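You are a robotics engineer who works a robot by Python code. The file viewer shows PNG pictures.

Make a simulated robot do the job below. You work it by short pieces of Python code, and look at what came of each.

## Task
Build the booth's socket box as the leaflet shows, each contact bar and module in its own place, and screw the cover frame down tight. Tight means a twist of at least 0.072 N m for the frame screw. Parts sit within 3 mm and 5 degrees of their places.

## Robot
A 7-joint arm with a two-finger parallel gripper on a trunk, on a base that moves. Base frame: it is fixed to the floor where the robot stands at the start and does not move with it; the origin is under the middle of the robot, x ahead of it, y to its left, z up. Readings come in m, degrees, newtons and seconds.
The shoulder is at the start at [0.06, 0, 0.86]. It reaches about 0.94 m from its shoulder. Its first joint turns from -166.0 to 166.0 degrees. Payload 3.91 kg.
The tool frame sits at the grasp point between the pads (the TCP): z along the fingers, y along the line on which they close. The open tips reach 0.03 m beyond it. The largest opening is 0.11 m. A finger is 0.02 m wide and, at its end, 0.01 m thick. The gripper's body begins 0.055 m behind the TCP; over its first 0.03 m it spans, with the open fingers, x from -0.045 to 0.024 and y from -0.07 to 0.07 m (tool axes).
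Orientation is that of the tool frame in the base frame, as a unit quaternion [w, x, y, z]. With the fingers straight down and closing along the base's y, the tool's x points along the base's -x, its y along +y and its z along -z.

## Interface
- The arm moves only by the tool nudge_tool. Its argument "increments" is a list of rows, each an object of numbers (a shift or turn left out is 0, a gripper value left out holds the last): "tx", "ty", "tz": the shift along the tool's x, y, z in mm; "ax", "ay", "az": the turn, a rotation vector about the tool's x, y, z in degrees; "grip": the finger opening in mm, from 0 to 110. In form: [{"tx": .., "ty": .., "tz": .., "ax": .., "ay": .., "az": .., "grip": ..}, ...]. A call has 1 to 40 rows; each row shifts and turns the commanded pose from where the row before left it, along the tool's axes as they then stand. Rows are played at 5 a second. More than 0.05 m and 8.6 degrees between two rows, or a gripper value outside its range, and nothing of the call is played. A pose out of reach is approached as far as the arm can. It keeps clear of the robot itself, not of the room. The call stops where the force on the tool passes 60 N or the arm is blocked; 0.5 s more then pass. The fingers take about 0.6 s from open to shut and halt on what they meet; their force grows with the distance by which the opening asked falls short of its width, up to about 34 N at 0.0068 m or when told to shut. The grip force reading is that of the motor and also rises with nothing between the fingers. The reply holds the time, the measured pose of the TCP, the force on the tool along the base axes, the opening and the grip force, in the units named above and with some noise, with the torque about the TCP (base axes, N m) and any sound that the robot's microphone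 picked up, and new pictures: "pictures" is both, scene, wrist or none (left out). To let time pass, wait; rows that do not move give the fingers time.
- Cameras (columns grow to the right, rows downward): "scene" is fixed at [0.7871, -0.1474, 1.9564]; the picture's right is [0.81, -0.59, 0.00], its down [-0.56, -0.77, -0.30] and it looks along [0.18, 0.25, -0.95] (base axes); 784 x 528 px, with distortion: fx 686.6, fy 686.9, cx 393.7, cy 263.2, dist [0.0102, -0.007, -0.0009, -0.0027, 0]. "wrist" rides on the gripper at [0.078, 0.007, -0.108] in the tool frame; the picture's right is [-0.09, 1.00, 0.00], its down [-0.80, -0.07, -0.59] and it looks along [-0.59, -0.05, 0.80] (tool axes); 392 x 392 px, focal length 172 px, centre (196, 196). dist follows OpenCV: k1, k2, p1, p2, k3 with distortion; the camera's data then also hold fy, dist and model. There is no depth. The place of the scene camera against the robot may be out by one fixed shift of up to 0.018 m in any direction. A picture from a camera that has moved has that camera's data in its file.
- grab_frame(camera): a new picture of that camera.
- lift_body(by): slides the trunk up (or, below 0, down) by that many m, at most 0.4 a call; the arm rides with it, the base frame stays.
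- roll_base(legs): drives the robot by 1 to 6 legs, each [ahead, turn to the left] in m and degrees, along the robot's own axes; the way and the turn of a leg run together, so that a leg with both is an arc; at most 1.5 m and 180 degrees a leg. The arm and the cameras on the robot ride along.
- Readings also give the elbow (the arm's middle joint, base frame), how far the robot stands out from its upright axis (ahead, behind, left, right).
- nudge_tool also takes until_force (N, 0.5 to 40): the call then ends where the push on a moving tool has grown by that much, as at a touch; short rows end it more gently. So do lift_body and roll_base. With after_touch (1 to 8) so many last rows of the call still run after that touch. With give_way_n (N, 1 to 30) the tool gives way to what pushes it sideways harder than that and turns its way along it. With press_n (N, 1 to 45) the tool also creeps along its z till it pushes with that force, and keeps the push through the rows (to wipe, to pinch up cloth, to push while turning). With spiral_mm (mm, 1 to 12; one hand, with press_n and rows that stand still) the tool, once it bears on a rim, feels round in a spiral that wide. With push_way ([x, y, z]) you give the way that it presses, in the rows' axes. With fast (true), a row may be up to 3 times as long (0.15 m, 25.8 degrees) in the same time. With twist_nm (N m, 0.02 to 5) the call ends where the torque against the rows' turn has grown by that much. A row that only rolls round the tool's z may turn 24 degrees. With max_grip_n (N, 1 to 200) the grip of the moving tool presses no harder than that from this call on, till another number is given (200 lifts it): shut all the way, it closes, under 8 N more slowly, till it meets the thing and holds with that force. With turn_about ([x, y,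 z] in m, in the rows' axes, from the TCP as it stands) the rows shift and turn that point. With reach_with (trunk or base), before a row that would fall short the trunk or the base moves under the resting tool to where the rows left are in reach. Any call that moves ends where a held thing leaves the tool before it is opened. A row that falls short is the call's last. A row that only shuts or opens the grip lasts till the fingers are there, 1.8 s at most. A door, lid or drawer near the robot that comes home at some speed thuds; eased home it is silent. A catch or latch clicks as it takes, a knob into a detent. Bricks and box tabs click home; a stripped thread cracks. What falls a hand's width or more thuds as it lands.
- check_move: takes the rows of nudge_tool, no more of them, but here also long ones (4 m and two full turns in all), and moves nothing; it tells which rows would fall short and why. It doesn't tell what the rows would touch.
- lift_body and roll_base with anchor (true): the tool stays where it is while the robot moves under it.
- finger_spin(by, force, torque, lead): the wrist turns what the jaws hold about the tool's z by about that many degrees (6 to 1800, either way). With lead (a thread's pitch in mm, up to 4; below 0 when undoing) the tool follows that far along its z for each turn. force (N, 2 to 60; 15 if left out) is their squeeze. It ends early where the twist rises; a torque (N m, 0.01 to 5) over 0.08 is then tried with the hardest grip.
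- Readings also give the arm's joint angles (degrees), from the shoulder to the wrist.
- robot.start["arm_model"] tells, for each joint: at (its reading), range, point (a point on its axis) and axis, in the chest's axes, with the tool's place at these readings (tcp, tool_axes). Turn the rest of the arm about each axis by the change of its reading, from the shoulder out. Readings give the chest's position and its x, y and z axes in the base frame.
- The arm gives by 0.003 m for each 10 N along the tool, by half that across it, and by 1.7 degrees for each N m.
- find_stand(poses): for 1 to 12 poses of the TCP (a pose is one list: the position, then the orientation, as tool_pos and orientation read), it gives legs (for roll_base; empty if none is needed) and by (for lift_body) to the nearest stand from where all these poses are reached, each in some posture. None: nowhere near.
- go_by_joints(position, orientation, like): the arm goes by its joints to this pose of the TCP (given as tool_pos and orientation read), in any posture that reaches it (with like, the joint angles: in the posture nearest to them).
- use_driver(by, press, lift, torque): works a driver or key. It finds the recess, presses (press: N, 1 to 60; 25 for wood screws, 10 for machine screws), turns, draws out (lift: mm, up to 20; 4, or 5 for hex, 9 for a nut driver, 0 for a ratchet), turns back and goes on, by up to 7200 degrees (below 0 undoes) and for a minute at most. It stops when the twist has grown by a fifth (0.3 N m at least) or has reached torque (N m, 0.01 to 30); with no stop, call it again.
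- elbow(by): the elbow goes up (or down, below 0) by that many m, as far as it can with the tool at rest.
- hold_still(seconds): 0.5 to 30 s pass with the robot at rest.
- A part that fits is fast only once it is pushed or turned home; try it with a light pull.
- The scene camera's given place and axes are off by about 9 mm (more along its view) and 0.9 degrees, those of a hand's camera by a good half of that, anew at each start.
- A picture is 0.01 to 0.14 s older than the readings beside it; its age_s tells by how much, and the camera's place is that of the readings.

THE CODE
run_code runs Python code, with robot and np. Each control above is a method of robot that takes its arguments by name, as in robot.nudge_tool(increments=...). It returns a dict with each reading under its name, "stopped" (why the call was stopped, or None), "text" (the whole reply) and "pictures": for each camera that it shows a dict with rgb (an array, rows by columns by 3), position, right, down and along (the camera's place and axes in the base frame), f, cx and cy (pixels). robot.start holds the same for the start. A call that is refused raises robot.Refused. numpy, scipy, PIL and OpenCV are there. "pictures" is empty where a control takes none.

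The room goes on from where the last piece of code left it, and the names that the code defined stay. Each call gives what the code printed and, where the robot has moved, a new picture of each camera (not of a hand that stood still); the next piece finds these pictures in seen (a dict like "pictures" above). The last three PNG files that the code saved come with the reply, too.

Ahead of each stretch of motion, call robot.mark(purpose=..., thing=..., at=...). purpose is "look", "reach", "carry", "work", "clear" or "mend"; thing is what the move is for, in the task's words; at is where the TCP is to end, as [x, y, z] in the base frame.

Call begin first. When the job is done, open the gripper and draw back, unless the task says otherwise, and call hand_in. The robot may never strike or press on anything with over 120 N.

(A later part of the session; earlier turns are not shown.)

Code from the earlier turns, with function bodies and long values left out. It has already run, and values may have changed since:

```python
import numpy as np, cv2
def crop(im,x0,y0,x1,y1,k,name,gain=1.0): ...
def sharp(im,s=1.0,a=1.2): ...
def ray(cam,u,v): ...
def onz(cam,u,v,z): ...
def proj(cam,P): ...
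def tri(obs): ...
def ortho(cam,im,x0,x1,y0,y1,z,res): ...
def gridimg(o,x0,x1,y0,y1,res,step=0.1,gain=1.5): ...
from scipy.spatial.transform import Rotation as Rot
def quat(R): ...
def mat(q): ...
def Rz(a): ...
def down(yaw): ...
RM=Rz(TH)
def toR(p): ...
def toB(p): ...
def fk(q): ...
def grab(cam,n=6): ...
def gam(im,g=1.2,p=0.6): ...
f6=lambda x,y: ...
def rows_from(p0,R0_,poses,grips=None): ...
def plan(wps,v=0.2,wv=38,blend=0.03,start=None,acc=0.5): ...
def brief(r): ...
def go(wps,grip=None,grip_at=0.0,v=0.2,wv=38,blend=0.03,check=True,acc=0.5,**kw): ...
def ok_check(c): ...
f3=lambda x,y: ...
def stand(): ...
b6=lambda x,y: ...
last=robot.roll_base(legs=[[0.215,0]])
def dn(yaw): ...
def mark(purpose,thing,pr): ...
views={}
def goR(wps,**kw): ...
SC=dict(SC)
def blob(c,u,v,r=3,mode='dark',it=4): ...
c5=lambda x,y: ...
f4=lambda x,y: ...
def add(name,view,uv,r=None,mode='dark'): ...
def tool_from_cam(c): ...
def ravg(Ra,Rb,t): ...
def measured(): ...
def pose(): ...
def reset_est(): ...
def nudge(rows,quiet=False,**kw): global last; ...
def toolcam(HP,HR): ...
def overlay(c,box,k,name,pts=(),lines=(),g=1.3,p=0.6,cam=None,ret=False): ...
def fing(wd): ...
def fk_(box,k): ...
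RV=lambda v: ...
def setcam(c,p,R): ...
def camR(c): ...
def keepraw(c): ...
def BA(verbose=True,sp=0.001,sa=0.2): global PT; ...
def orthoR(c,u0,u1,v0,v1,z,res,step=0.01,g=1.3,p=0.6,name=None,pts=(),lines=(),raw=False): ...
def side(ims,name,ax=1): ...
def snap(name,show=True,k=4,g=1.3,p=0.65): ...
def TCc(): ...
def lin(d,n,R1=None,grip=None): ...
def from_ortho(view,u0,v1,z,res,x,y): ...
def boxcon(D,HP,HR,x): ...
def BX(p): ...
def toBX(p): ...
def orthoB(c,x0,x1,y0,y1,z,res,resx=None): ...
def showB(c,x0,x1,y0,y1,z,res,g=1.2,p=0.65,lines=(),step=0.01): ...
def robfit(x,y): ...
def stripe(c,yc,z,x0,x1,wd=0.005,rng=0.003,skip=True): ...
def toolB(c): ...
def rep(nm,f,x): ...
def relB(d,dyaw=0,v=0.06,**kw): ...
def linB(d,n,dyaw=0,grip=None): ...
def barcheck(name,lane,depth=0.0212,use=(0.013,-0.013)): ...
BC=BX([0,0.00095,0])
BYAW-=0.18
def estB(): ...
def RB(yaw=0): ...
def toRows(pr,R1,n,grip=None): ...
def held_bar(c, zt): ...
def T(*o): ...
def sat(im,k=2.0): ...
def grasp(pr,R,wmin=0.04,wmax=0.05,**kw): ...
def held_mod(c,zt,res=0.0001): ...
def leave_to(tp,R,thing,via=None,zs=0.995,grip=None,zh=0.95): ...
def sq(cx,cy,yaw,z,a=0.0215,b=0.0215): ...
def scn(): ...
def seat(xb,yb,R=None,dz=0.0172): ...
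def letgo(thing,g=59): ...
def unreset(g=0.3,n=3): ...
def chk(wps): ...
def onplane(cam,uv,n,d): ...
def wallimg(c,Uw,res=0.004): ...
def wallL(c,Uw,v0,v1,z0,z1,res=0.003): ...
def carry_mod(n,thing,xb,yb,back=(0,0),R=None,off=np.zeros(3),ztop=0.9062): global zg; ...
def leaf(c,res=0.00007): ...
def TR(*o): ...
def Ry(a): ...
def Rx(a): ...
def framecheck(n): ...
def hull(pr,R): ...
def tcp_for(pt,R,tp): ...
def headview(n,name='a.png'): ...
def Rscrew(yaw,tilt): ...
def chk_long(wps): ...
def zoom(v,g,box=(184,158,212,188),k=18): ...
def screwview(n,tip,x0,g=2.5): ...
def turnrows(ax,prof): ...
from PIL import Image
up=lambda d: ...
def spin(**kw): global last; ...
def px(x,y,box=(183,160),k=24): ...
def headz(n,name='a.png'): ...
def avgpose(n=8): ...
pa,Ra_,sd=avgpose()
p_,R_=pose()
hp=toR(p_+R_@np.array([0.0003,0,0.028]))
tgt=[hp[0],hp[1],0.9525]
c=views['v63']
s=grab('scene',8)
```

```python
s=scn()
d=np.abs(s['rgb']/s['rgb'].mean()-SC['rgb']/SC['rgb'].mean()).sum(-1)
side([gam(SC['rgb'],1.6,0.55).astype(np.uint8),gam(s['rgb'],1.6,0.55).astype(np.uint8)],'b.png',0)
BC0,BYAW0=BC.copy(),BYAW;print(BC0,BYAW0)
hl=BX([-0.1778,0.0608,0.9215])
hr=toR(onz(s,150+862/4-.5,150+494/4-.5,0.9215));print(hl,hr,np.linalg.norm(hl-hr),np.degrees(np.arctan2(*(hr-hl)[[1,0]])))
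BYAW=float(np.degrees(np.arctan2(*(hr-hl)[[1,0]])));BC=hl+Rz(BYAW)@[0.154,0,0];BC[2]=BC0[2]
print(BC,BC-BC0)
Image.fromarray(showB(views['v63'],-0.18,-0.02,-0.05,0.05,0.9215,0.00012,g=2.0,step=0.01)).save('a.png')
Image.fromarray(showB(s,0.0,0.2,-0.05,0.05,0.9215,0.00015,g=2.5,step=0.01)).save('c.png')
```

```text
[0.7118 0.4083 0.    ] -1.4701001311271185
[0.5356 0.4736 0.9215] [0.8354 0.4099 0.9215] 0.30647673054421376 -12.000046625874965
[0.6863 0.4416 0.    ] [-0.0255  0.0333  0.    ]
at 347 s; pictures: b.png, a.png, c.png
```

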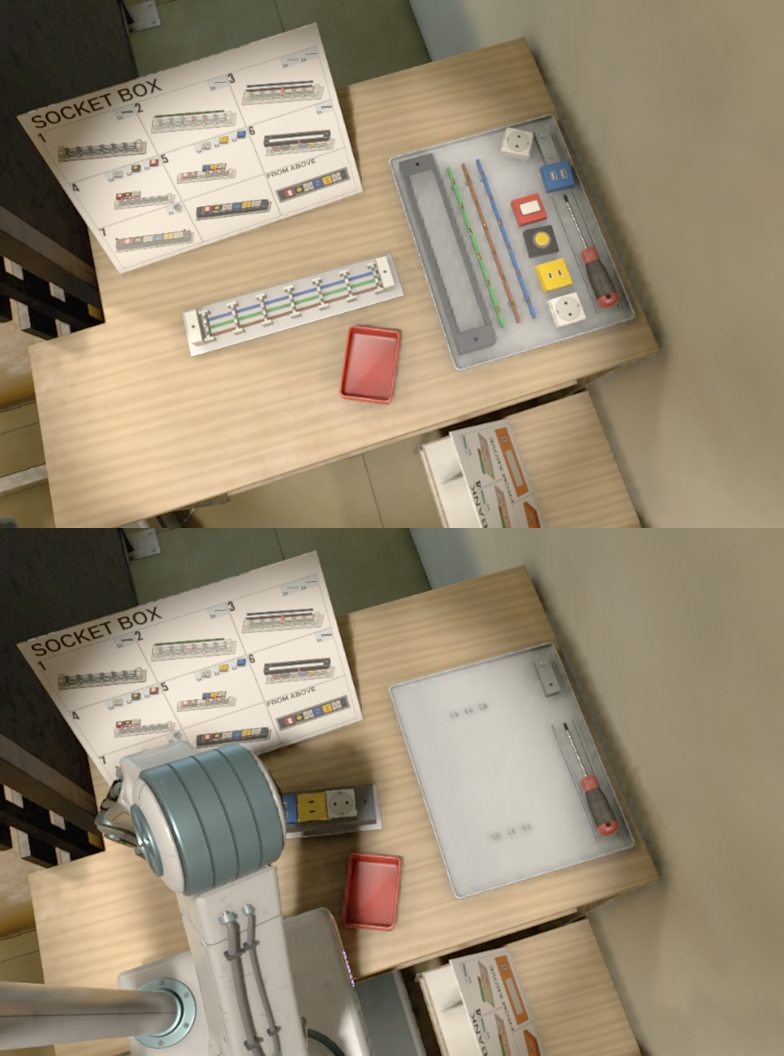

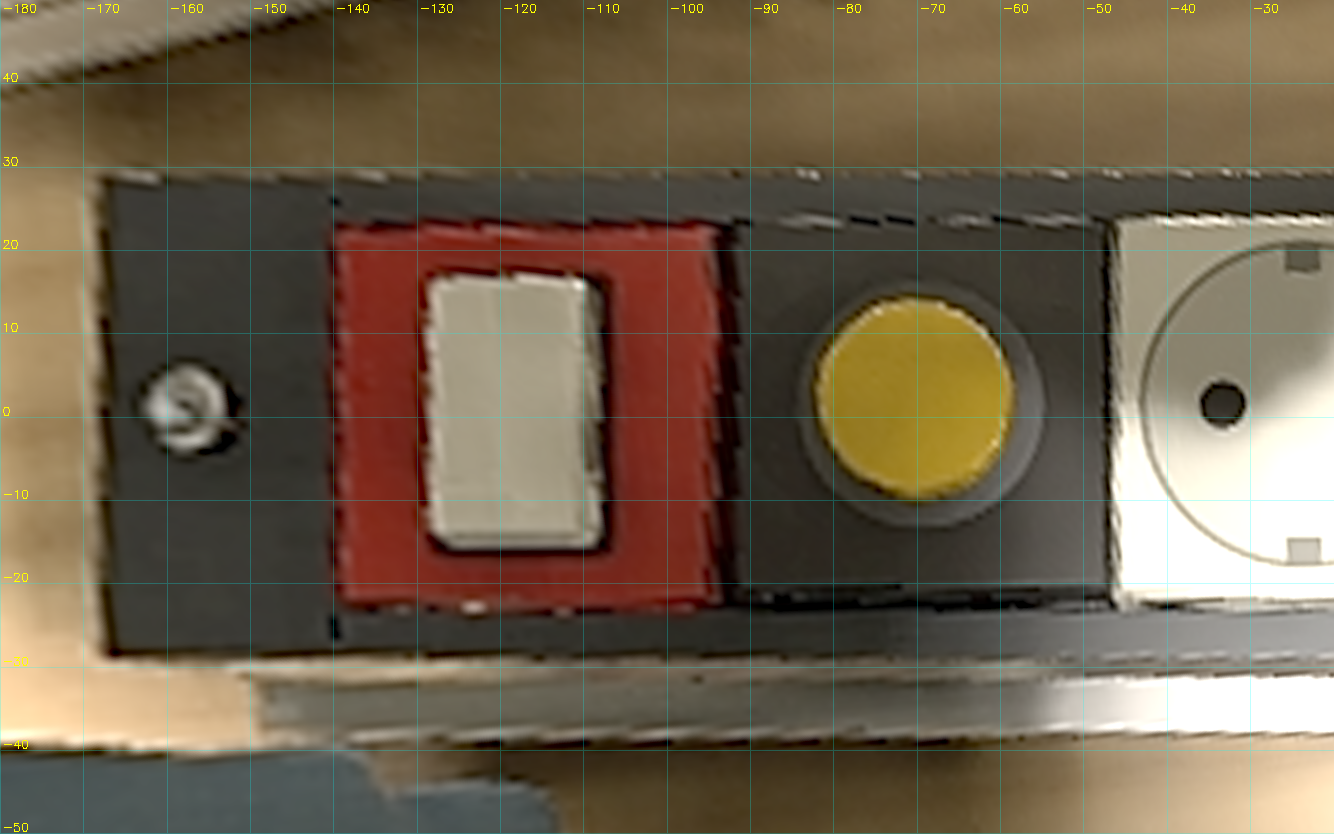

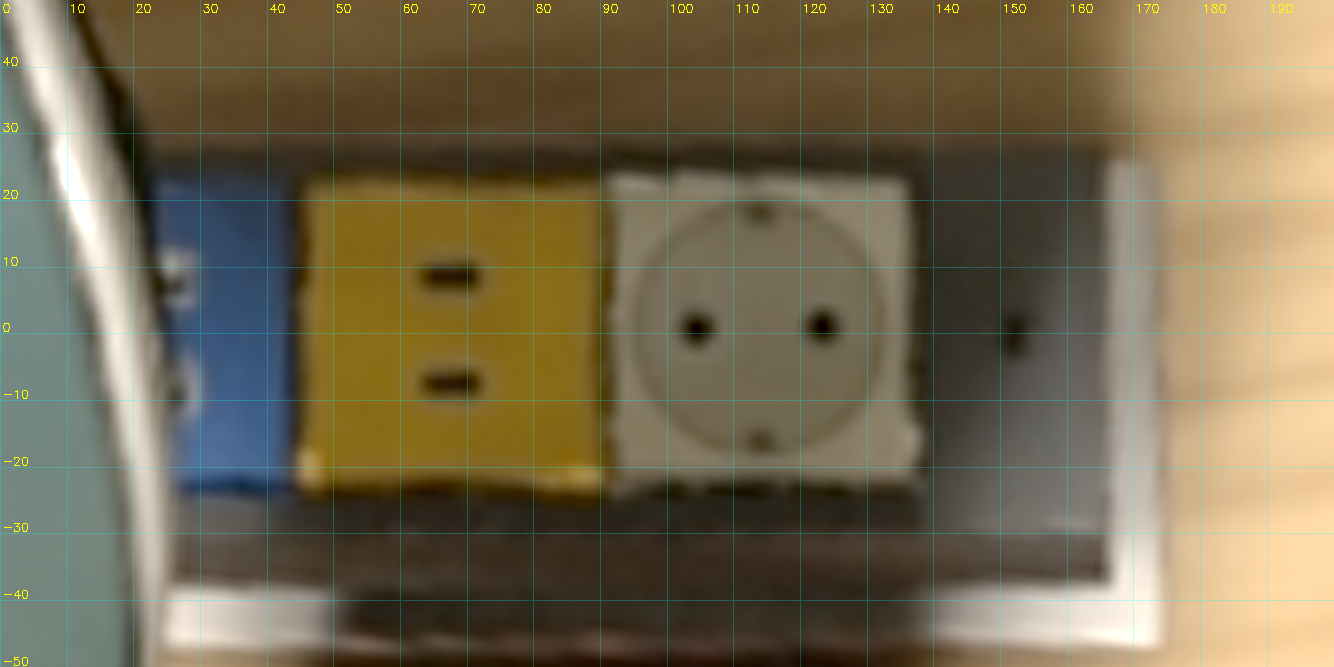

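```python
p_,R_=pose();p_=toR(p_)
mark('mend','socket box',[hl[0],hl[1],0.952])
goR([((p_+hl)/2*[1,1,0]+[0,0,0.970],dn(212)),([hl[0],hl[1],0.965],dn(240)),([hl[0],hl[1],0.9575],dn(245))],v=0.1,wv=40,grip=17,blend=0.02,max_grip_n=18)
c=headz('v64')
```

```text
t 349.6 room [0.5346 0.4744 0.9569] yawR -114.82 z [ 0.0027 -0.003  -1.    ] F [-0.9  0.5 -0.1] T [-0.029 -0.009  0.   ] w 0.017 gf 0.0 q [-61.0, 48.6, 53.0, 117.5, -57.7, 45.3, -94.6]  
  >> joints allow a turn about the tool's z of : [270.0, -90.0]
  >> stops so far : 1
   est [0.5353 0.474  0.9575] innov mm [-0.7  0.6 -0.1] deg [-0.12 -0.14  0.17] chest z 1.1613
v64 [0.5349 0.4743 0.9574]
at 350 s; pictures: scene, wrist, a.png
```

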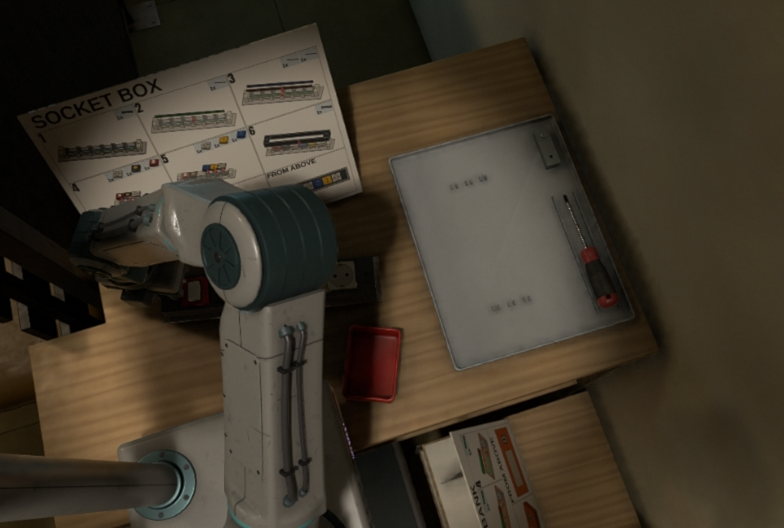

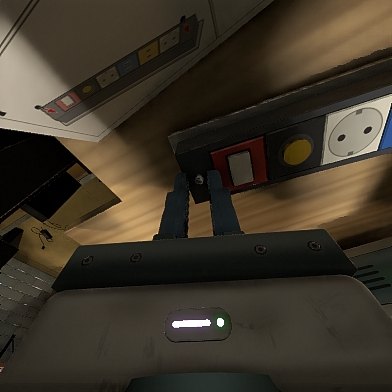

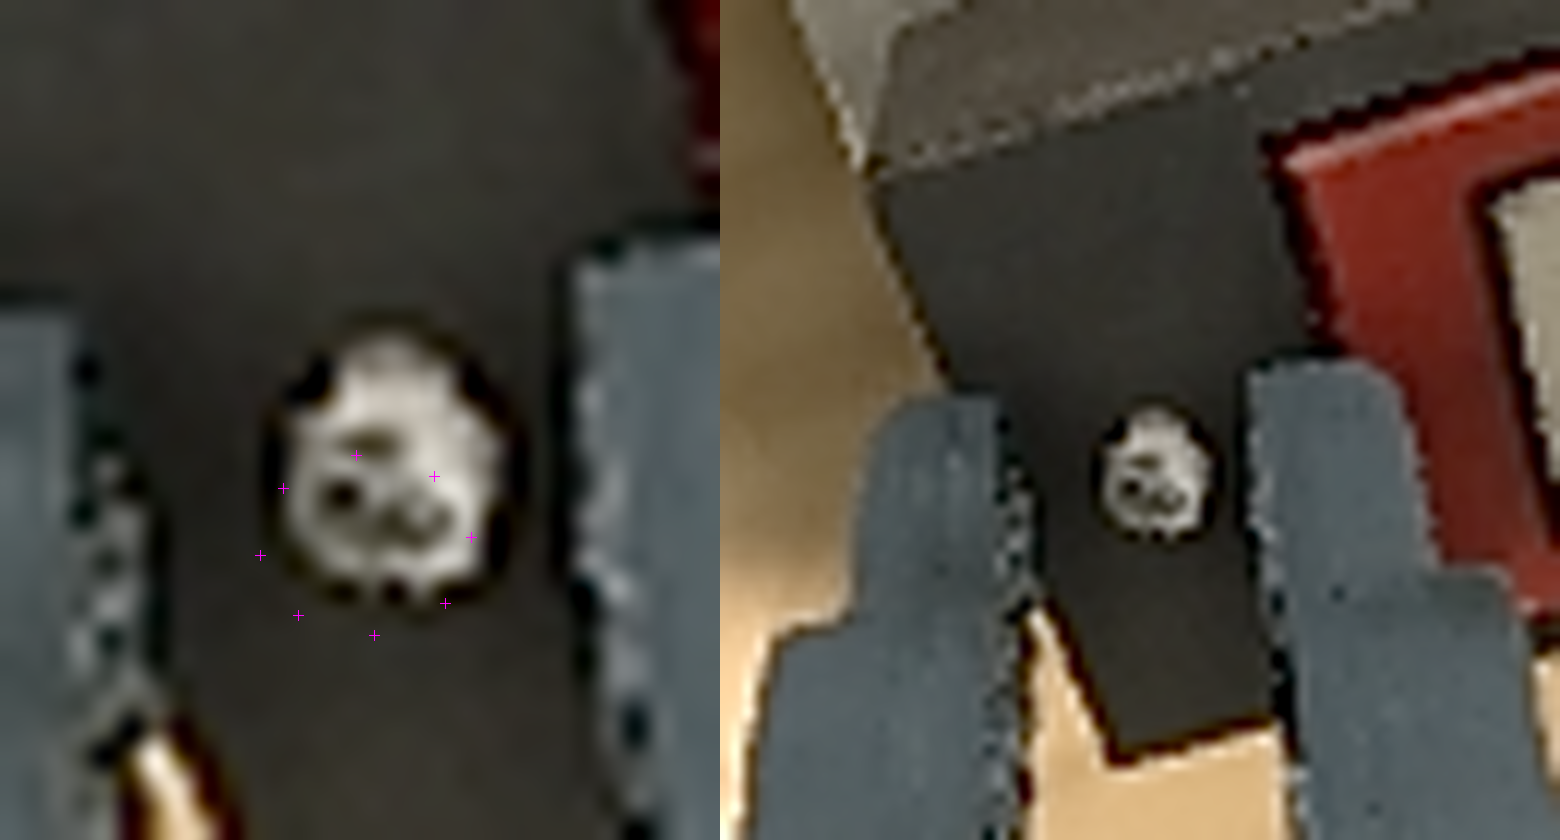

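```python
rows=[dict(tx=-0.3,ty=0.5,tz=2.0),dict(tx=-0.3,ty=0.5,tz=2.0)]+[dict(tz=0.5)]*9
nudge(rows,until_force=2.0)
c=headz('v65')
```

```text
t 350.8 room [0.5358 0.4732 0.9538] yawR -114.97 z [ 0.0027 -0.003  -1.    ] F [-0.1 -0.   0.7] T [ 0.016  0.016 -0.01 ] w 0.017 gf 0.5 q [-61.2, 48.7, 52.7, 117.7, -58.1, 45.0, -94.3] STOP stopped in row 3: the force on the tool changed by as much as was asked; the commanded pose now lies on the row's line, as far along as the tool got
  >> joints allow a turn about the tool's z of : [270.0, -90.0]
  >> stops so far : 1
  >> stopped in row 3 : the force on the tool changed by as much as was asked; the commanded pose now lies on the row's line, as far along as the tool got
   est [0.5354 0.4735 0.9543] innov mm [-0.5  0.5  5.3] deg [-0.04 -0.09  0.  ] chest z 1.1612
v65 [0.5354 0.4735 0.9543]
at 351 s; pictures: scene, wrist, a.png
```

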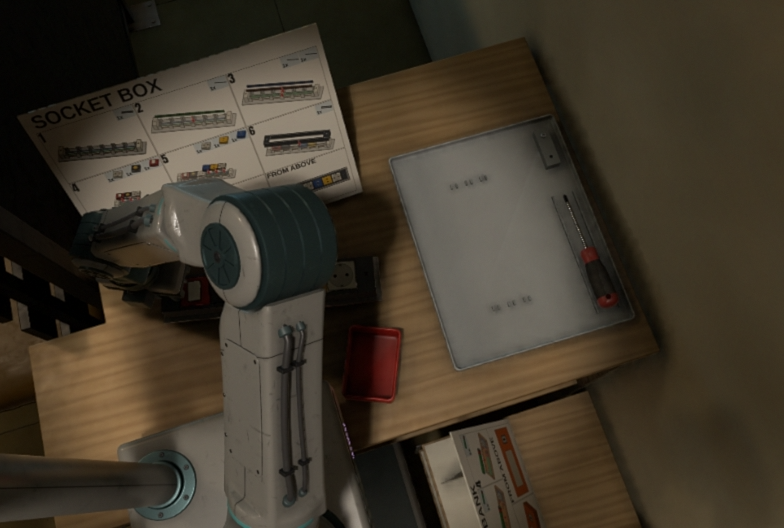

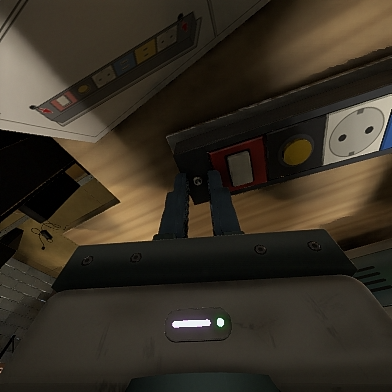

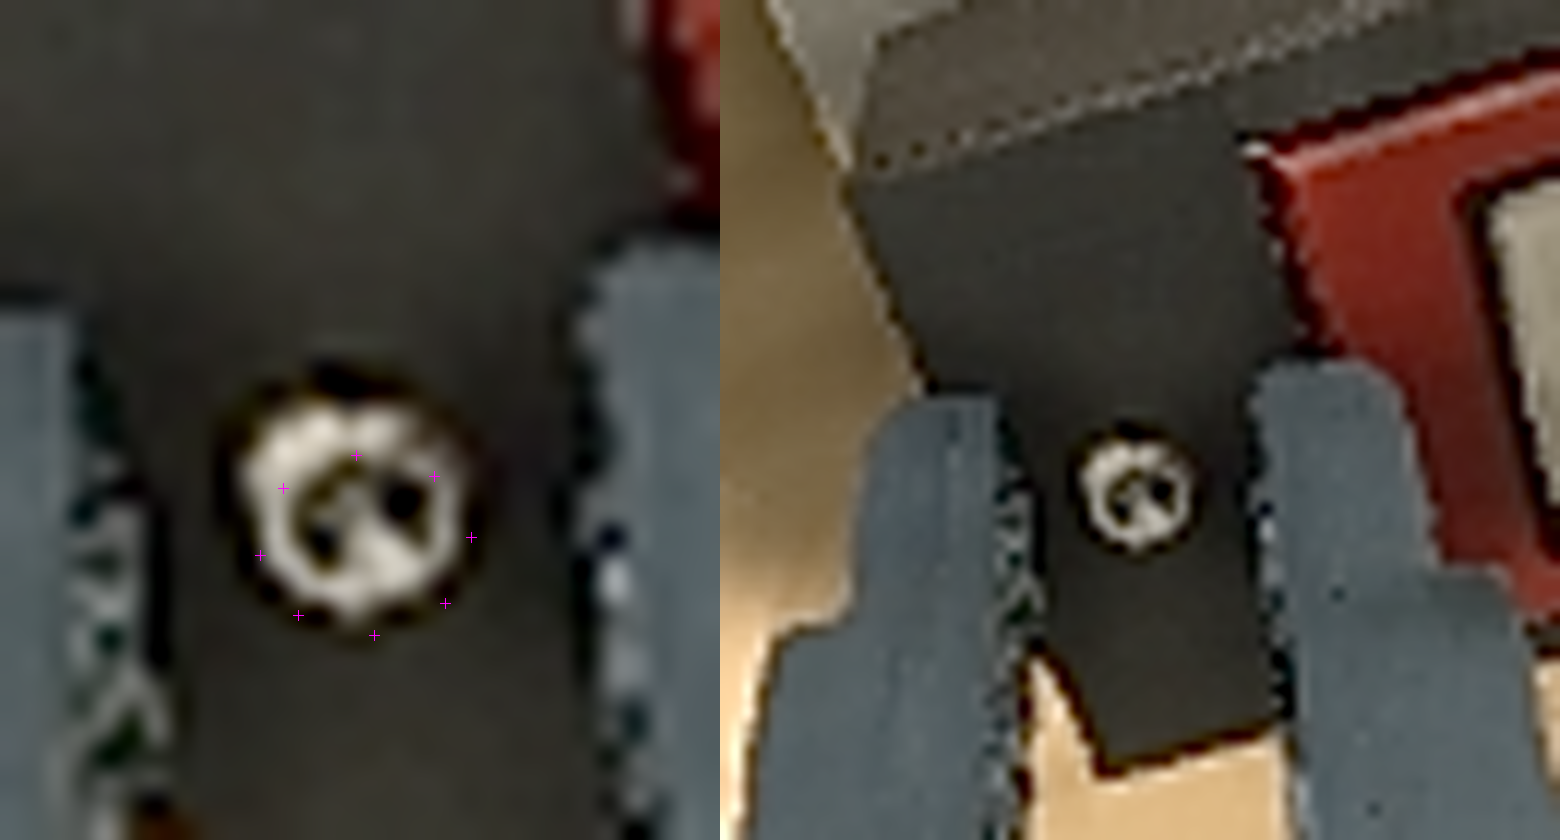

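```python
ims=[]
for z in(0.9215,0.9245):
    ims.append(np.concatenate([showB(views[v],-0.175,-0.085,-0.04,0.045,z,0.00016,g=2.4,step=0.005) for v in('v63','v65')],1))
side(ims,'a.png',0)
overlay(views['v63'],(100,130,190,220),12,'b.png',g=2.4)
overlay(views['v65'],(160,120,280,210),12,'c.png',g=2.4)
```

```text
at 351 s; pictures: a.png, b.png, c.png
```

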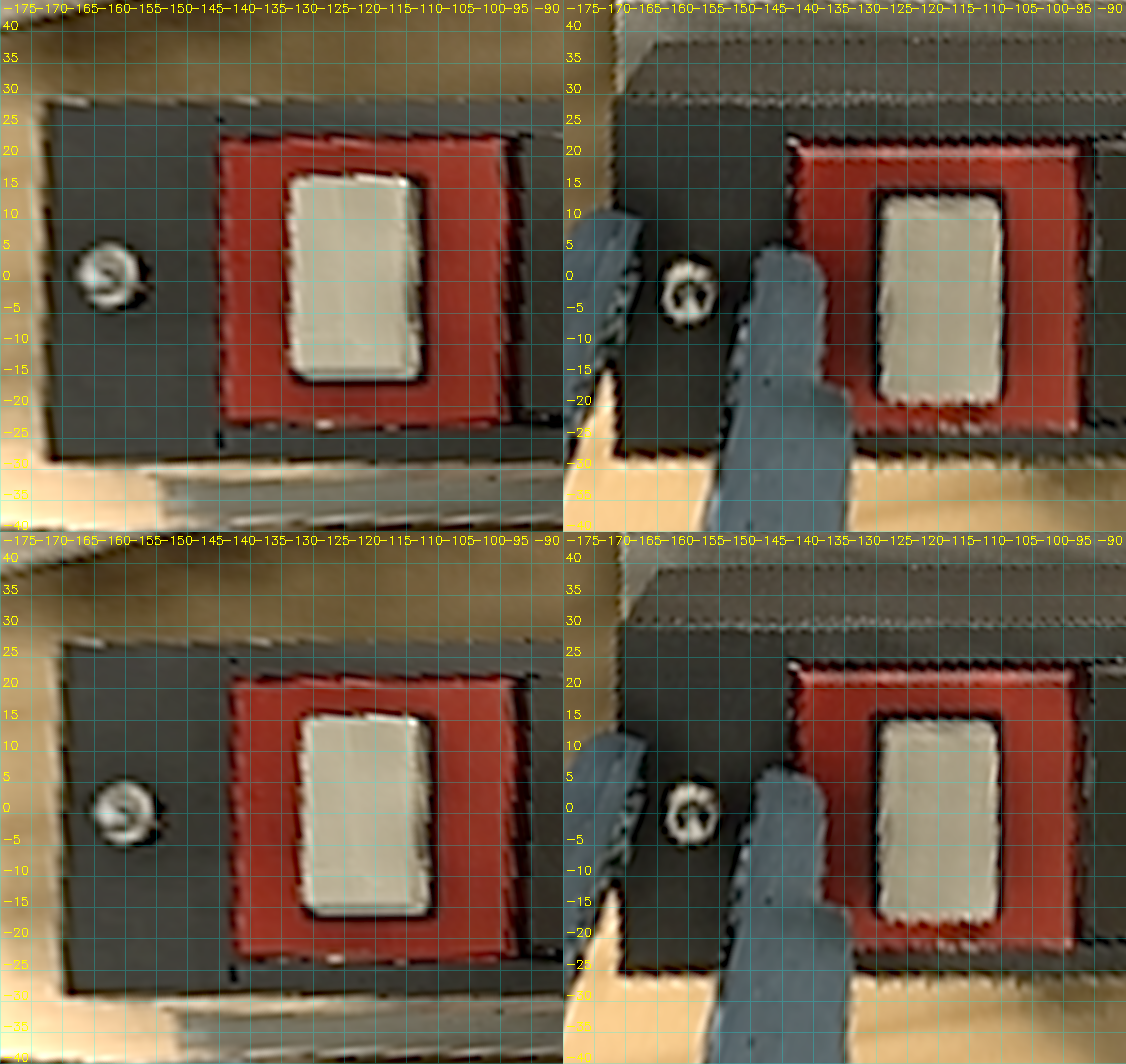

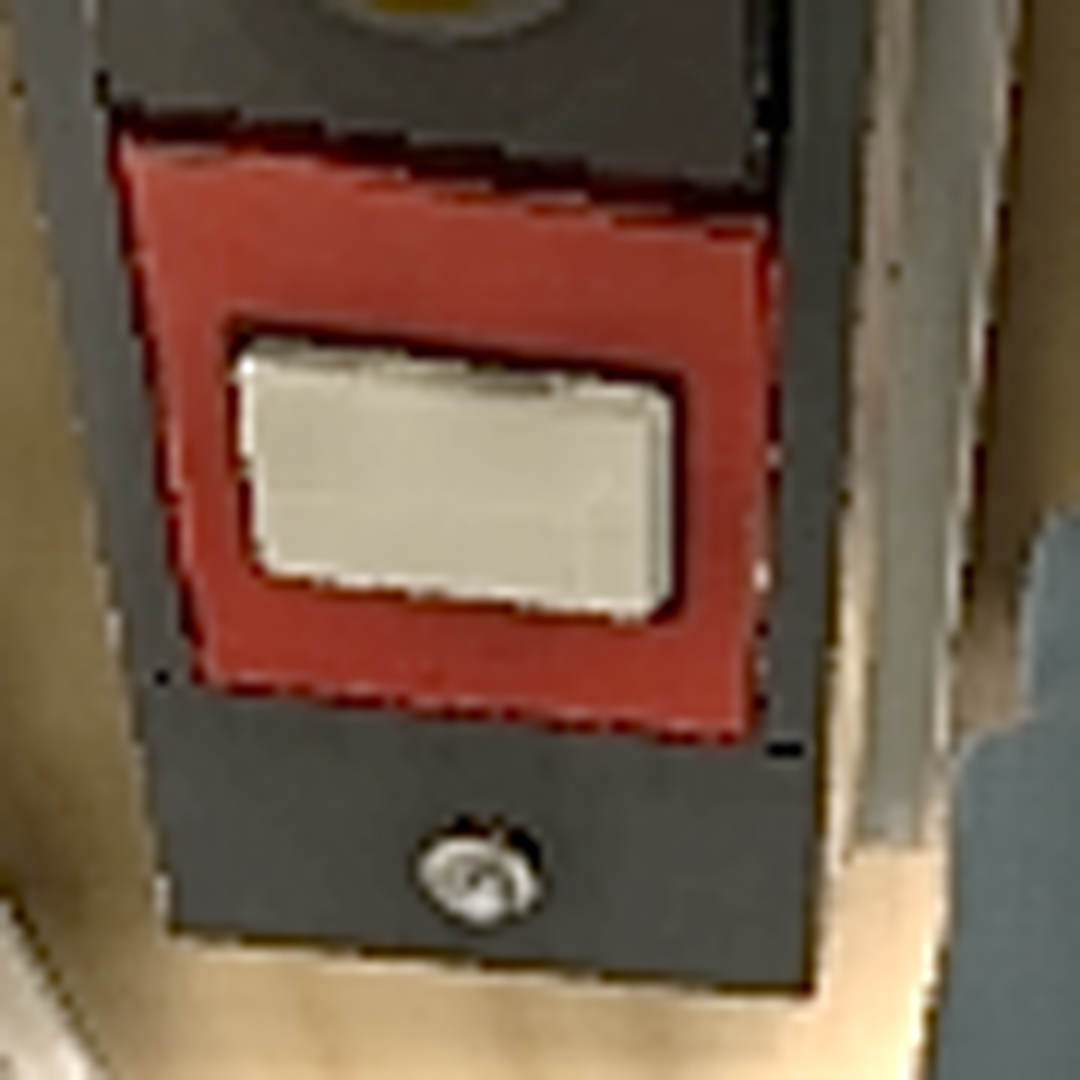

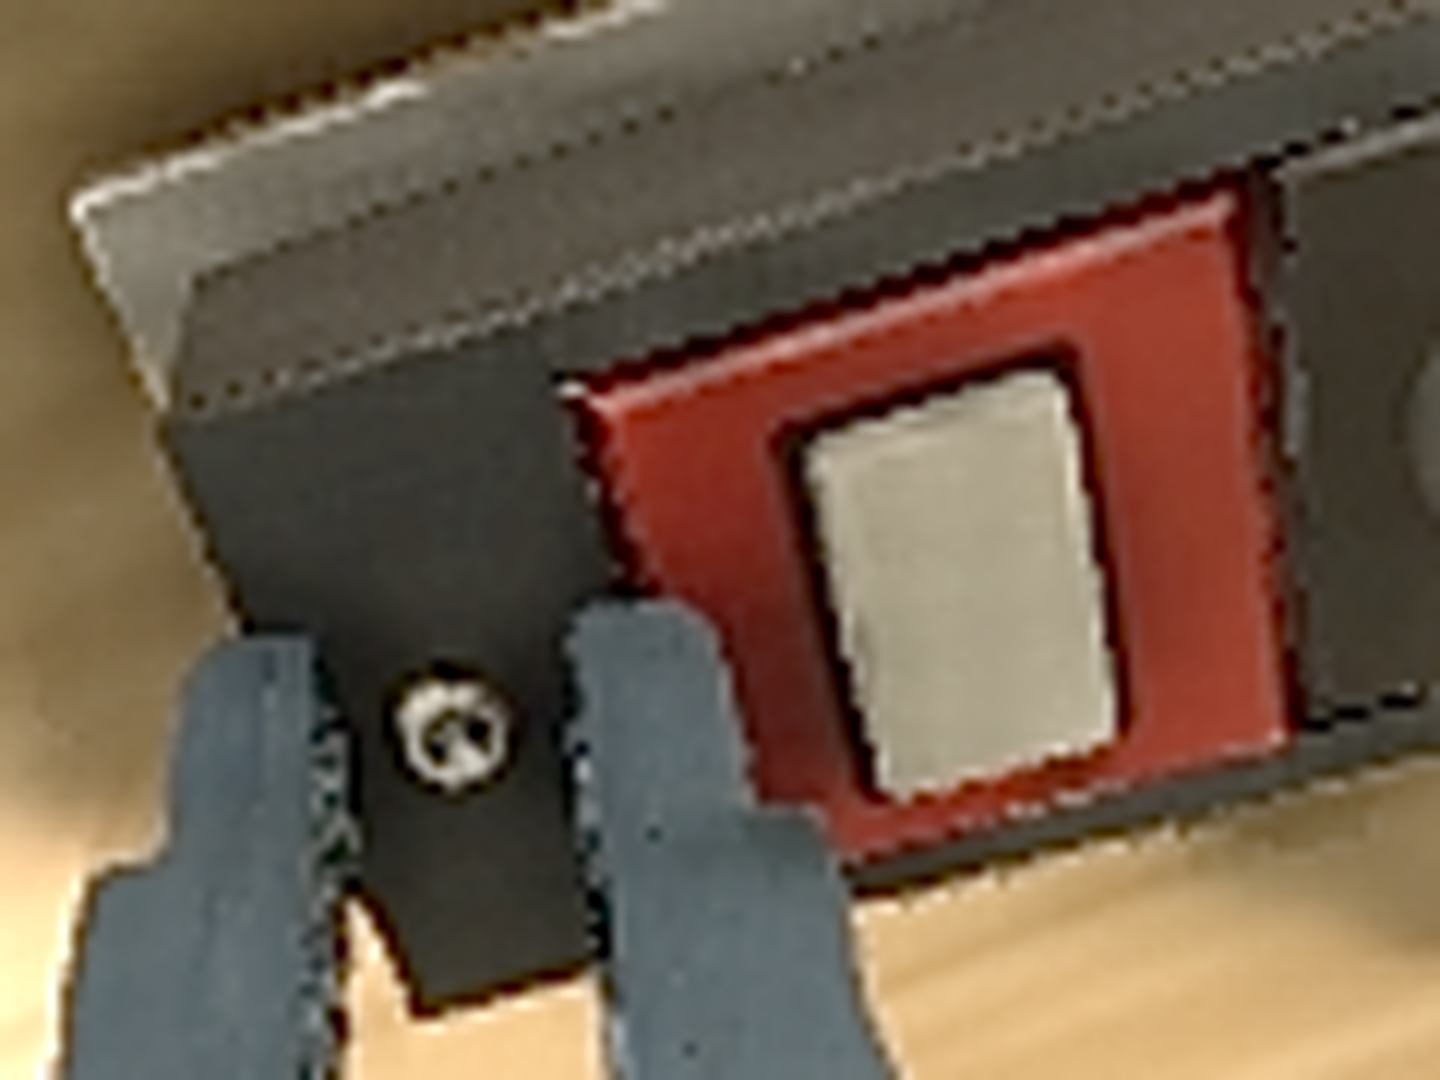

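```python
p_,R_=pose()
hp=toR(p_+R_@np.array([0.0001,-0.0002,0.028]));print(hp)
X0=0.006
R1=dn(180+BYAW+42)
t1=tcp_for([hp[0],hp[1],0.9548],R1,[X0,0,0])
mark('mend','socket box',[t1[0],t1[1],0.9517])
goR([(t1,R1)],v=0.1,wv=40,grip=12.5)
nudge([dict(tz=1.0)]*2+[dict(tz=0.5)]*8,until_force=2.0)
def headx(n,x0=None,zt=0.026,name='a.png'):
    x0=X0 if x0 is None else x0
    c=snap(n,show=False);c['rgb']=grab('wrist',16)['rgb'];print(n,toR(c['tool'][0]))
    a=overlay(c,(183,155,213,190),24,None,g=2.4,ret=True,cam=TCc(),pts=[[x0+0.004*np.cos(a),0.004*np.sin(a),zt] for a in np.arange(0,6.28,0.7854)]+[[x0,0,zt]])
    b=overlay(c,(153,120,243,204),10,None,g=2.0,ret=True)
    side([a,b],name);return c
c=headx('v66',zt=0.025)
```

```text
[0.5354 0.4737 0.9263]
t 352.2 room [0.53   0.4691 0.9551] yawR -150.18 z [-0.0026  0.001  -1.    ] F [-0.3  0.3 -0.5] T [-0.016  0.016  0.   ] w 0.0132 gf 0.1 q [-66.0, 44.4, 46.0, 118.4, -51.7, 39.8, -63.2]  
  >> joints allow a turn about the tool's z of : [230.0, -120.0]
  >> stops so far : 1
   est [0.5305 0.4701 0.9548] innov mm [ 0.7 -1.1 -0.1] deg [ 0.14  0.18 -0.11] chest z 1.1613
t 353.4 room [0.5313 0.4705 0.9528] yawR -149.94 z [-0.0026  0.001  -1.    ] F [-0.3 -0.2  1.8] T [-0.016 -0.016 -0.03 ] w 0.0133 gf 0.3 q [-66.2, 44.7, 45.8, 118.3, -52.0, 39.7, -63.2] STOP stopped in row 4: the force on the tool changed by as much as was asked; the commanded pose now lies on the row's line, as far along as the tool got
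  >> joints allow a turn about the tool's z of : [230.0, -120.0]
  >> stops so far : 1
  >> stopped in row 4 : the force on the tool changed by as much as was asked; the commanded pose now lies on the row's line, as far along as the tool got
   est [0.5313 0.4703 0.953 ] innov mm [0.7 0.2 4.2] deg [-0.02  0.03  0.15] chest z 1.1613
v66 [0.5313 0.4703 0.953 ]
at 353 s; pictures: scene, wrist, a.png
```

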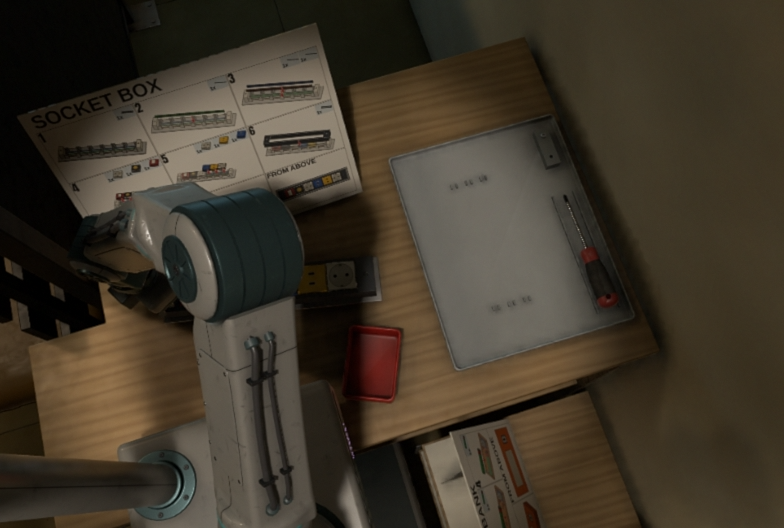

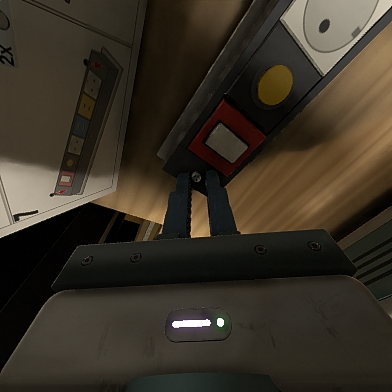

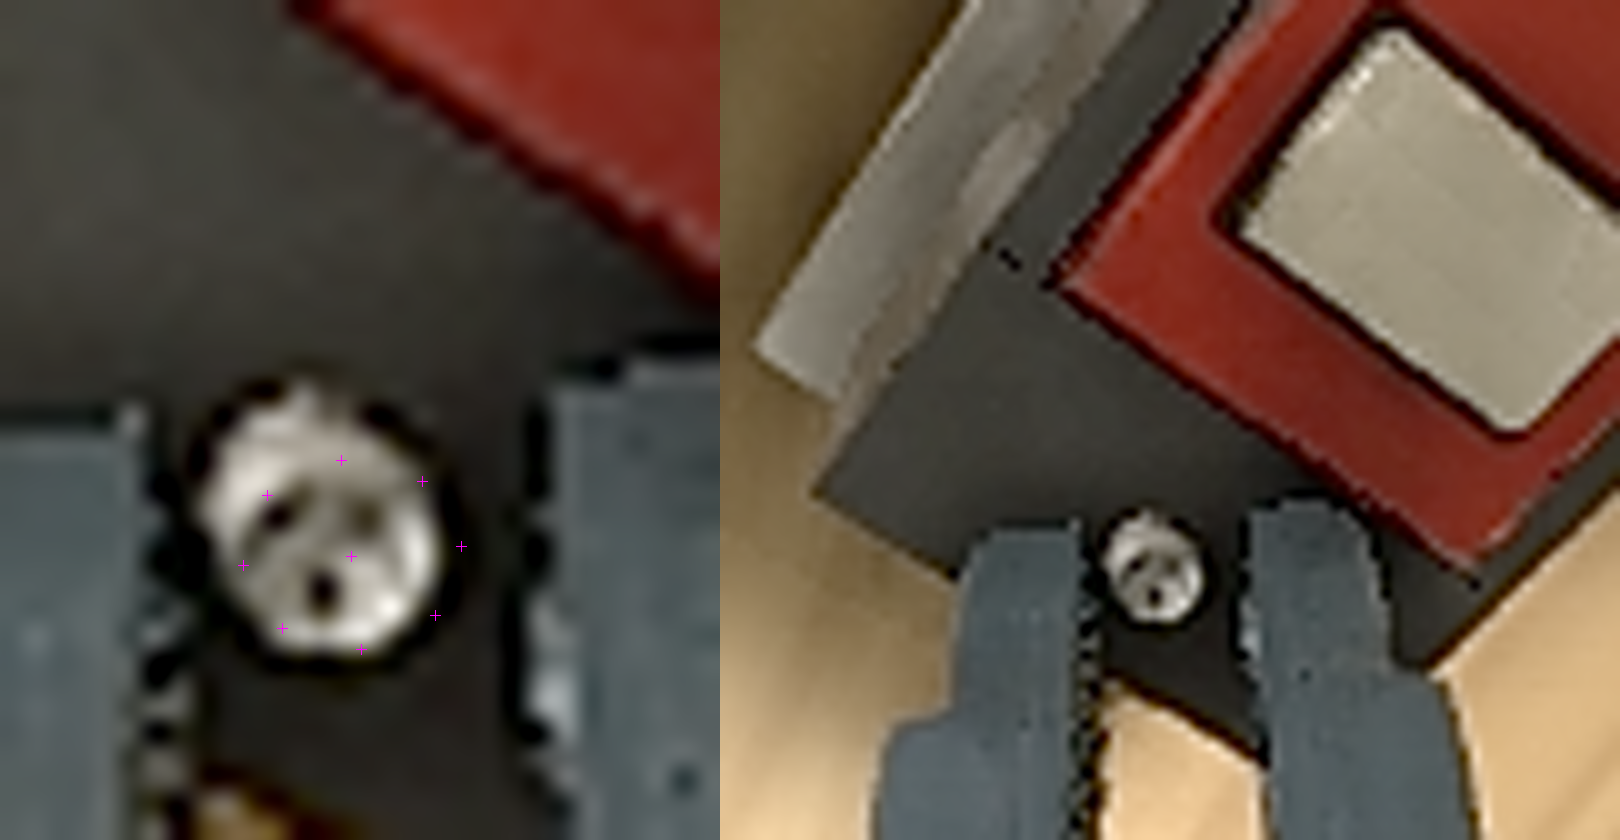

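```python
nudge([dict(ty=-1.0,tz=-0.4,grip=10.0),{}],quiet=True);brief(last)
nudge([dict(tz=0.4)]*8,until_force=2.0)
c=headx('v67',zt=0.026)
```

```text
t 353.9 room [0.5307 0.4706 0.955 ] yawR -149.94 z [-0.0018 -0.0008 -1.    ] F [ 0.3  0.2 -0.4] T [ 0.009 -0.029 -0.04 ] w 0.0101 gf 0.0 q [-66.3, 44.7, 45.9, 118.1, -51.8, 39.8, -63.3]  
  >> joints allow a turn about the tool's z of : [230.0, -120.0]
  >> stops so far : 1
t 355.1 room [0.53   0.4691 0.9533] yawR -149.94 z [-0.0018 -0.0008 -1.    ] F [ 0.1 -0.5  1.9] T [ 0.009 -0.029  0.03 ] w 0.0101 gf 0.1 q [-66.4, 44.8, 45.8, 118.1, -51.9, 39.8, -63.2] STOP stopped in row 4: the force on the tool changed by as much as was asked; the commanded pose now lies on the row's line, as far along as the tool got
  >> joints allow a turn about the tool's z of : [230.0, -120.0]
  >> stops so far : 1
  >> stopped in row 4 : the force on the tool changed by as much as was asked; the commanded pose now lies on the row's line, as far along as the tool got
   est [0.5302 0.4703 0.9533] innov mm [-0.2 -0.4  2.8] deg [-0.07 -0.04  0.  ] chest z 1.1613
v67 [0.5302 0.4703 0.9533]
at 355 s; pictures: scene, wrist, a.png
```

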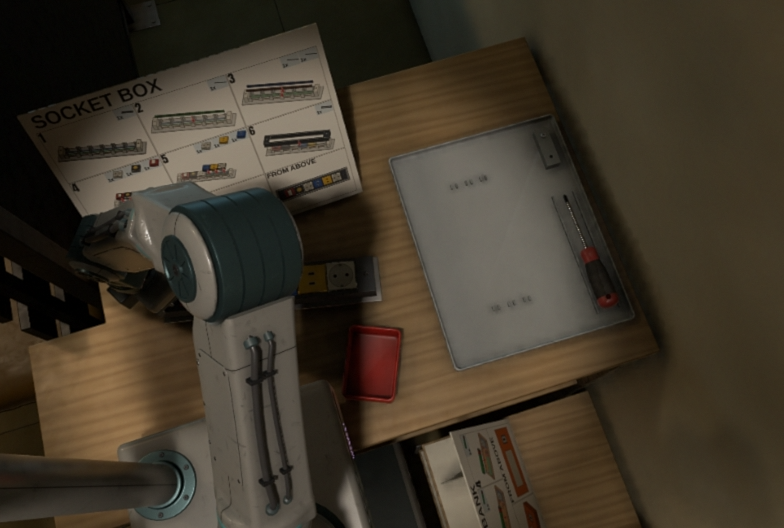

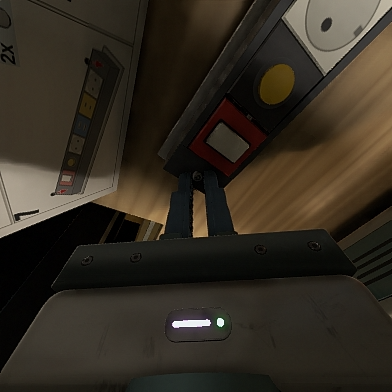

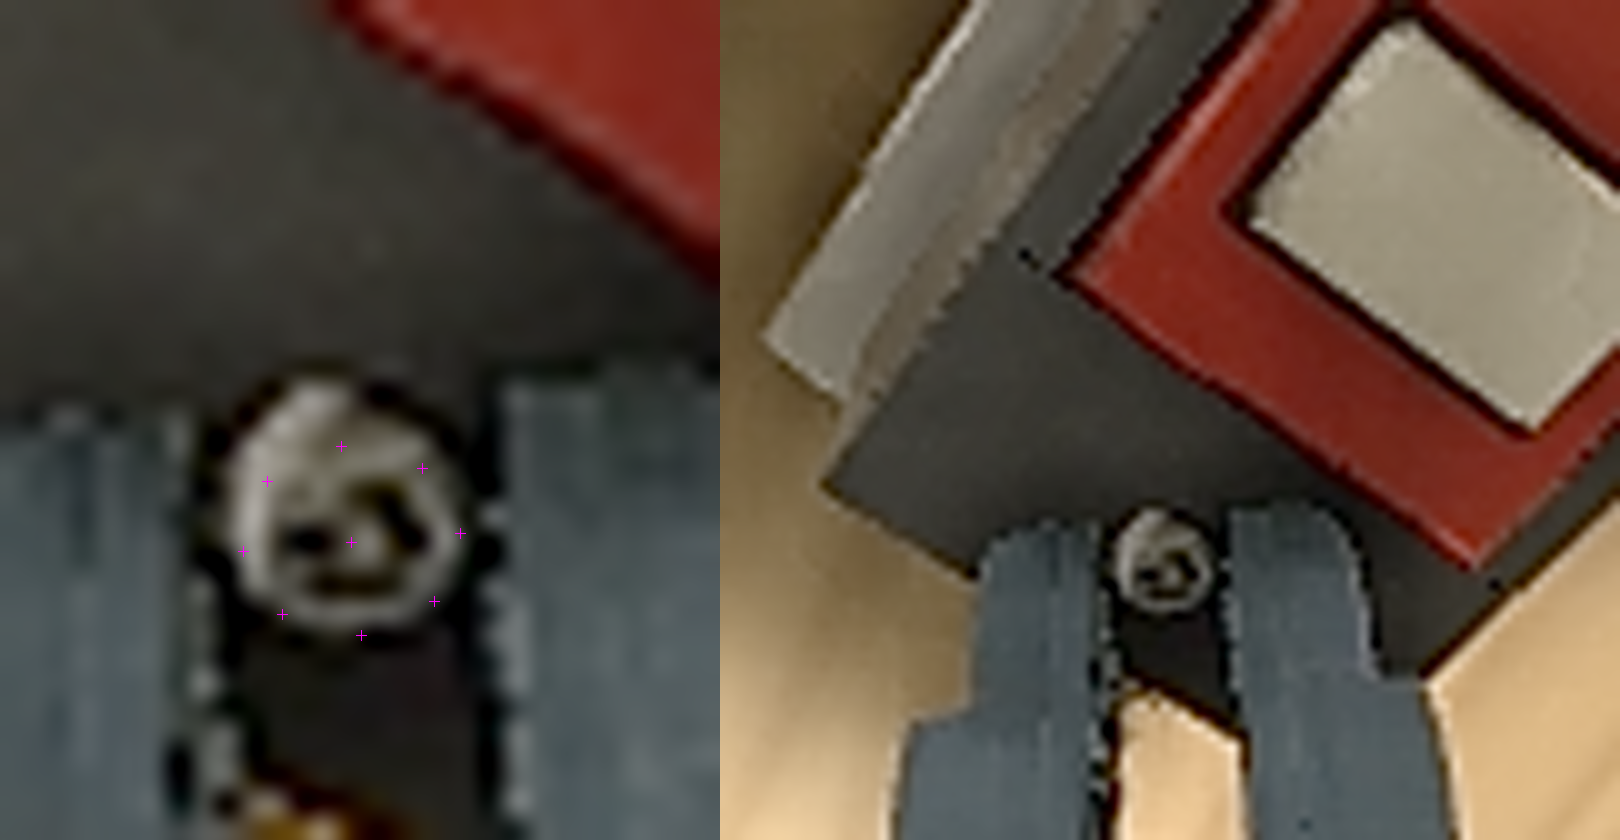

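```python
nudge([dict(tz=-1.1,grip=0),{},{},{}])
p_,R_=pose();hp=toR(p_+R_@np.array([X0,0,0.027]))
R1=Rz(11)@R_;t1=tcp_for(hp+[0.0225,-0.046,0],R1,[X0,0,0.027])
mark('mend','socket box',t1)
if 0.005<last['gripper_width']<0.0085:
    goR([(t1,R1)],v=0.035,wv=20,acc=0.08)
c=headx('v68',zt=0.026)
```

```text
t 356.0 room [0.5303 0.469  0.9535] yawR -149.94 z [-0.0035  0.0028 -1.    ] F [ 0.6  1.6 -0.9] T [0.019 0.038 0.   ] w 0.0077 gf 25.7 q [-66.2, 44.7, 45.8, 118.3, -51.9, 39.6, -63.2]  
  >> mean force : [0.09, 0.96, 0.13]
  >> joints allow a turn about the tool's z of : [230.0, -120.0]
  >> stops so far : 1
   est [0.5304 0.4703 0.954 ] innov mm [ 0.4 -0.1 -0.9] deg [0.14 0.11 0.01] chest z 1.1612
t 358.3 room [0.5493 0.4262 0.954 ] yawR -139.05 z [-0.0168  0.0135 -0.9998] F [-9.   6.   0.1] T [0.11  0.277 0.05 ] w 0.0076 gf 24.6 q [-61.2, 41.0, 47.7, 127.8, -56.3, 34.6, -69.6]  
  >> joints allow a turn about the tool's z of : [240.0, -110.0]
  >> stops so far : 1
   est [0.5495 0.4264 0.9539] innov mm [-4.1  3.1 -0. ] deg [ 0.71  0.78 -0.1 ] chest z 1.1608
v68 [0.5495 0.4264 0.9539]
at 358 s; pictures: scene, wrist, a.png
```

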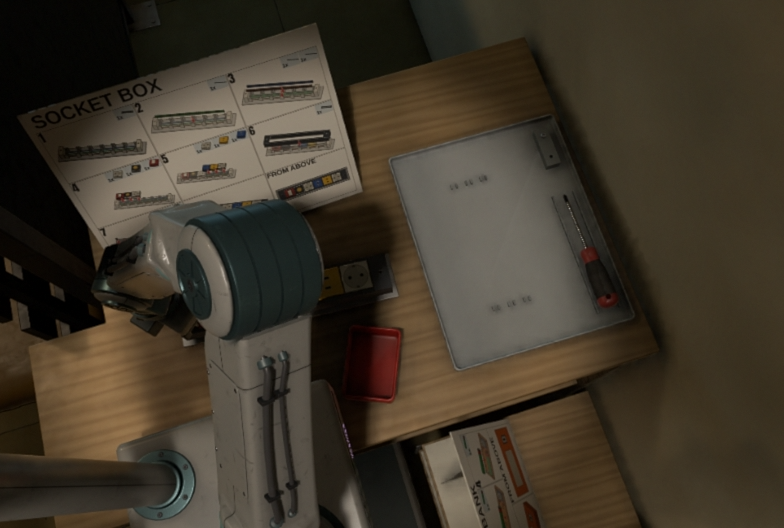

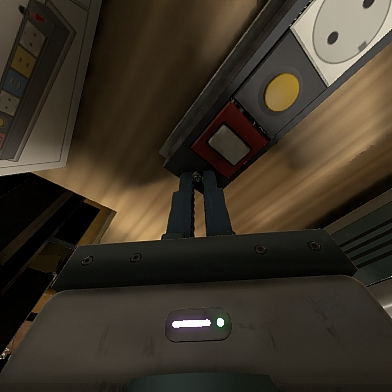

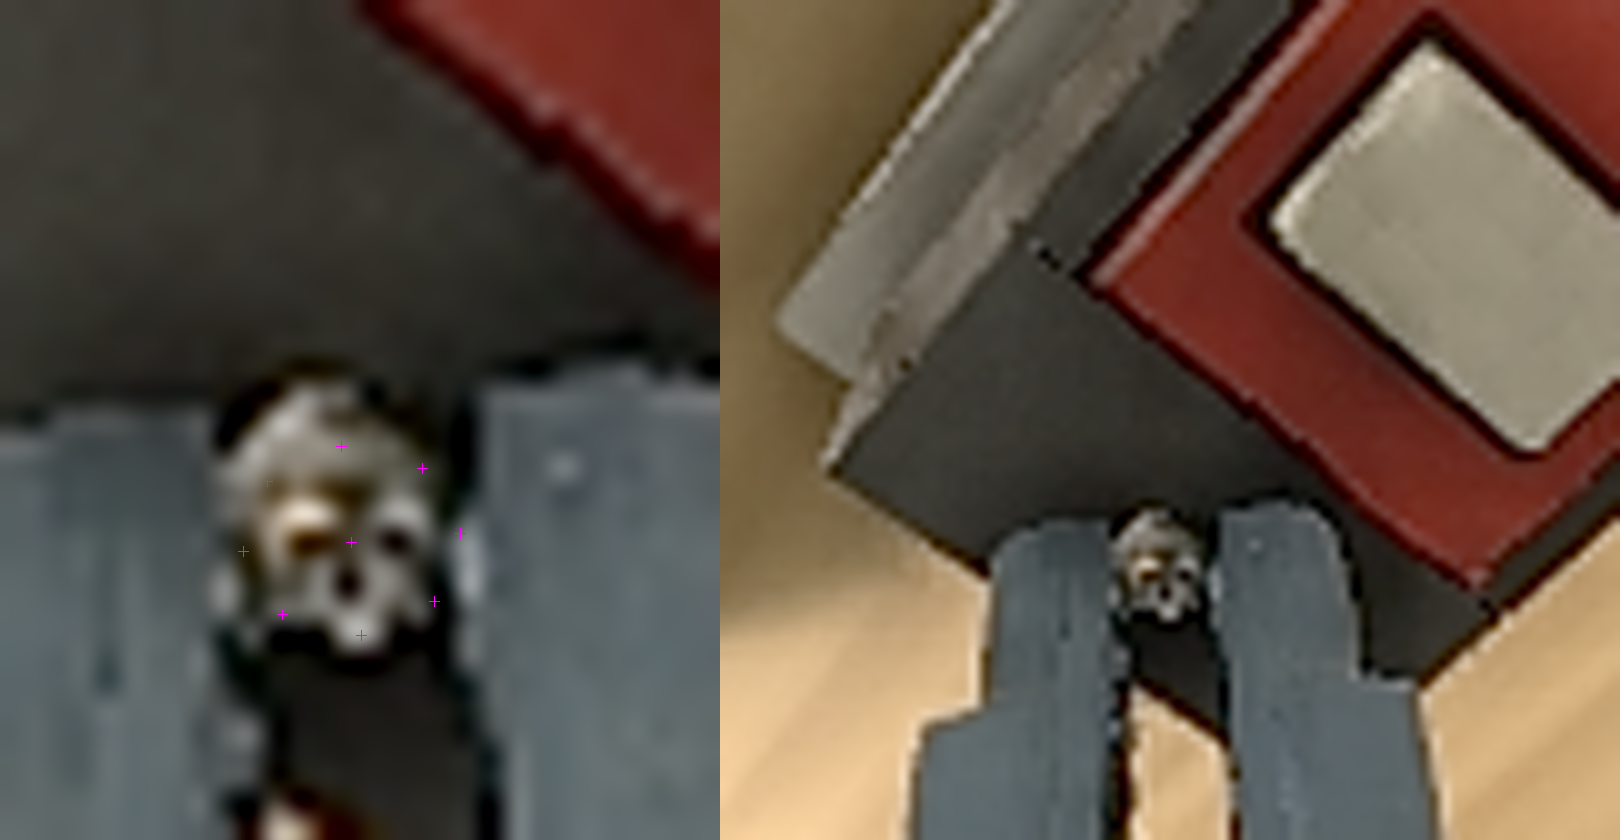

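```python
mark('work','frame screw',toR(pose()[0]))
nudge(lin([-0.0044,0.0031,0],2)+[{}]*3);reset_est()
c=snap('v69',show=False);s=scn()
p_,R_=pose();hl=toR(p_+R_@np.array([X0,0,0.027]));print(hl)
BYAW=-5.0;BC=hl+Rz(BYAW)@[0.154,0,0];BC[2]=0
side([showB(c,-0.18,0.02,-0.05,0.05,0.9225,0.00015,g=2.0,step=0.01),showB(s,0.0,0.2,-0.05,0.05,0.9225,0.00015,g=2.5,step=0.01)],'a.png',0)
```

```text
t 359.3 room [0.549  0.4264 0.954 ] yawR -139.04 z [-0.0074  0.005  -1.    ] F [-3.5  0.7 -0.6] T [0.093 0.135 0.02 ] w 0.0076 gf 25.4 q [-61.7, 41.1, 47.6, 127.4, -56.1, 35.4, -69.5]  
  >> mean force : [-2.92, 2.48, -0.03]
  >> joints allow a turn about the tool's z of : [240.0, -110.0]
  >> stops so far : 1
   est [0.5493 0.4261 0.9539] innov mm [ 4.3 -3.4 -0. ] deg [-0.39 -0.5   0.06] chest z 1.1611
[0.5537 0.4302 0.9269]
at 359 s; pictures: scene, wrist, a.png
```

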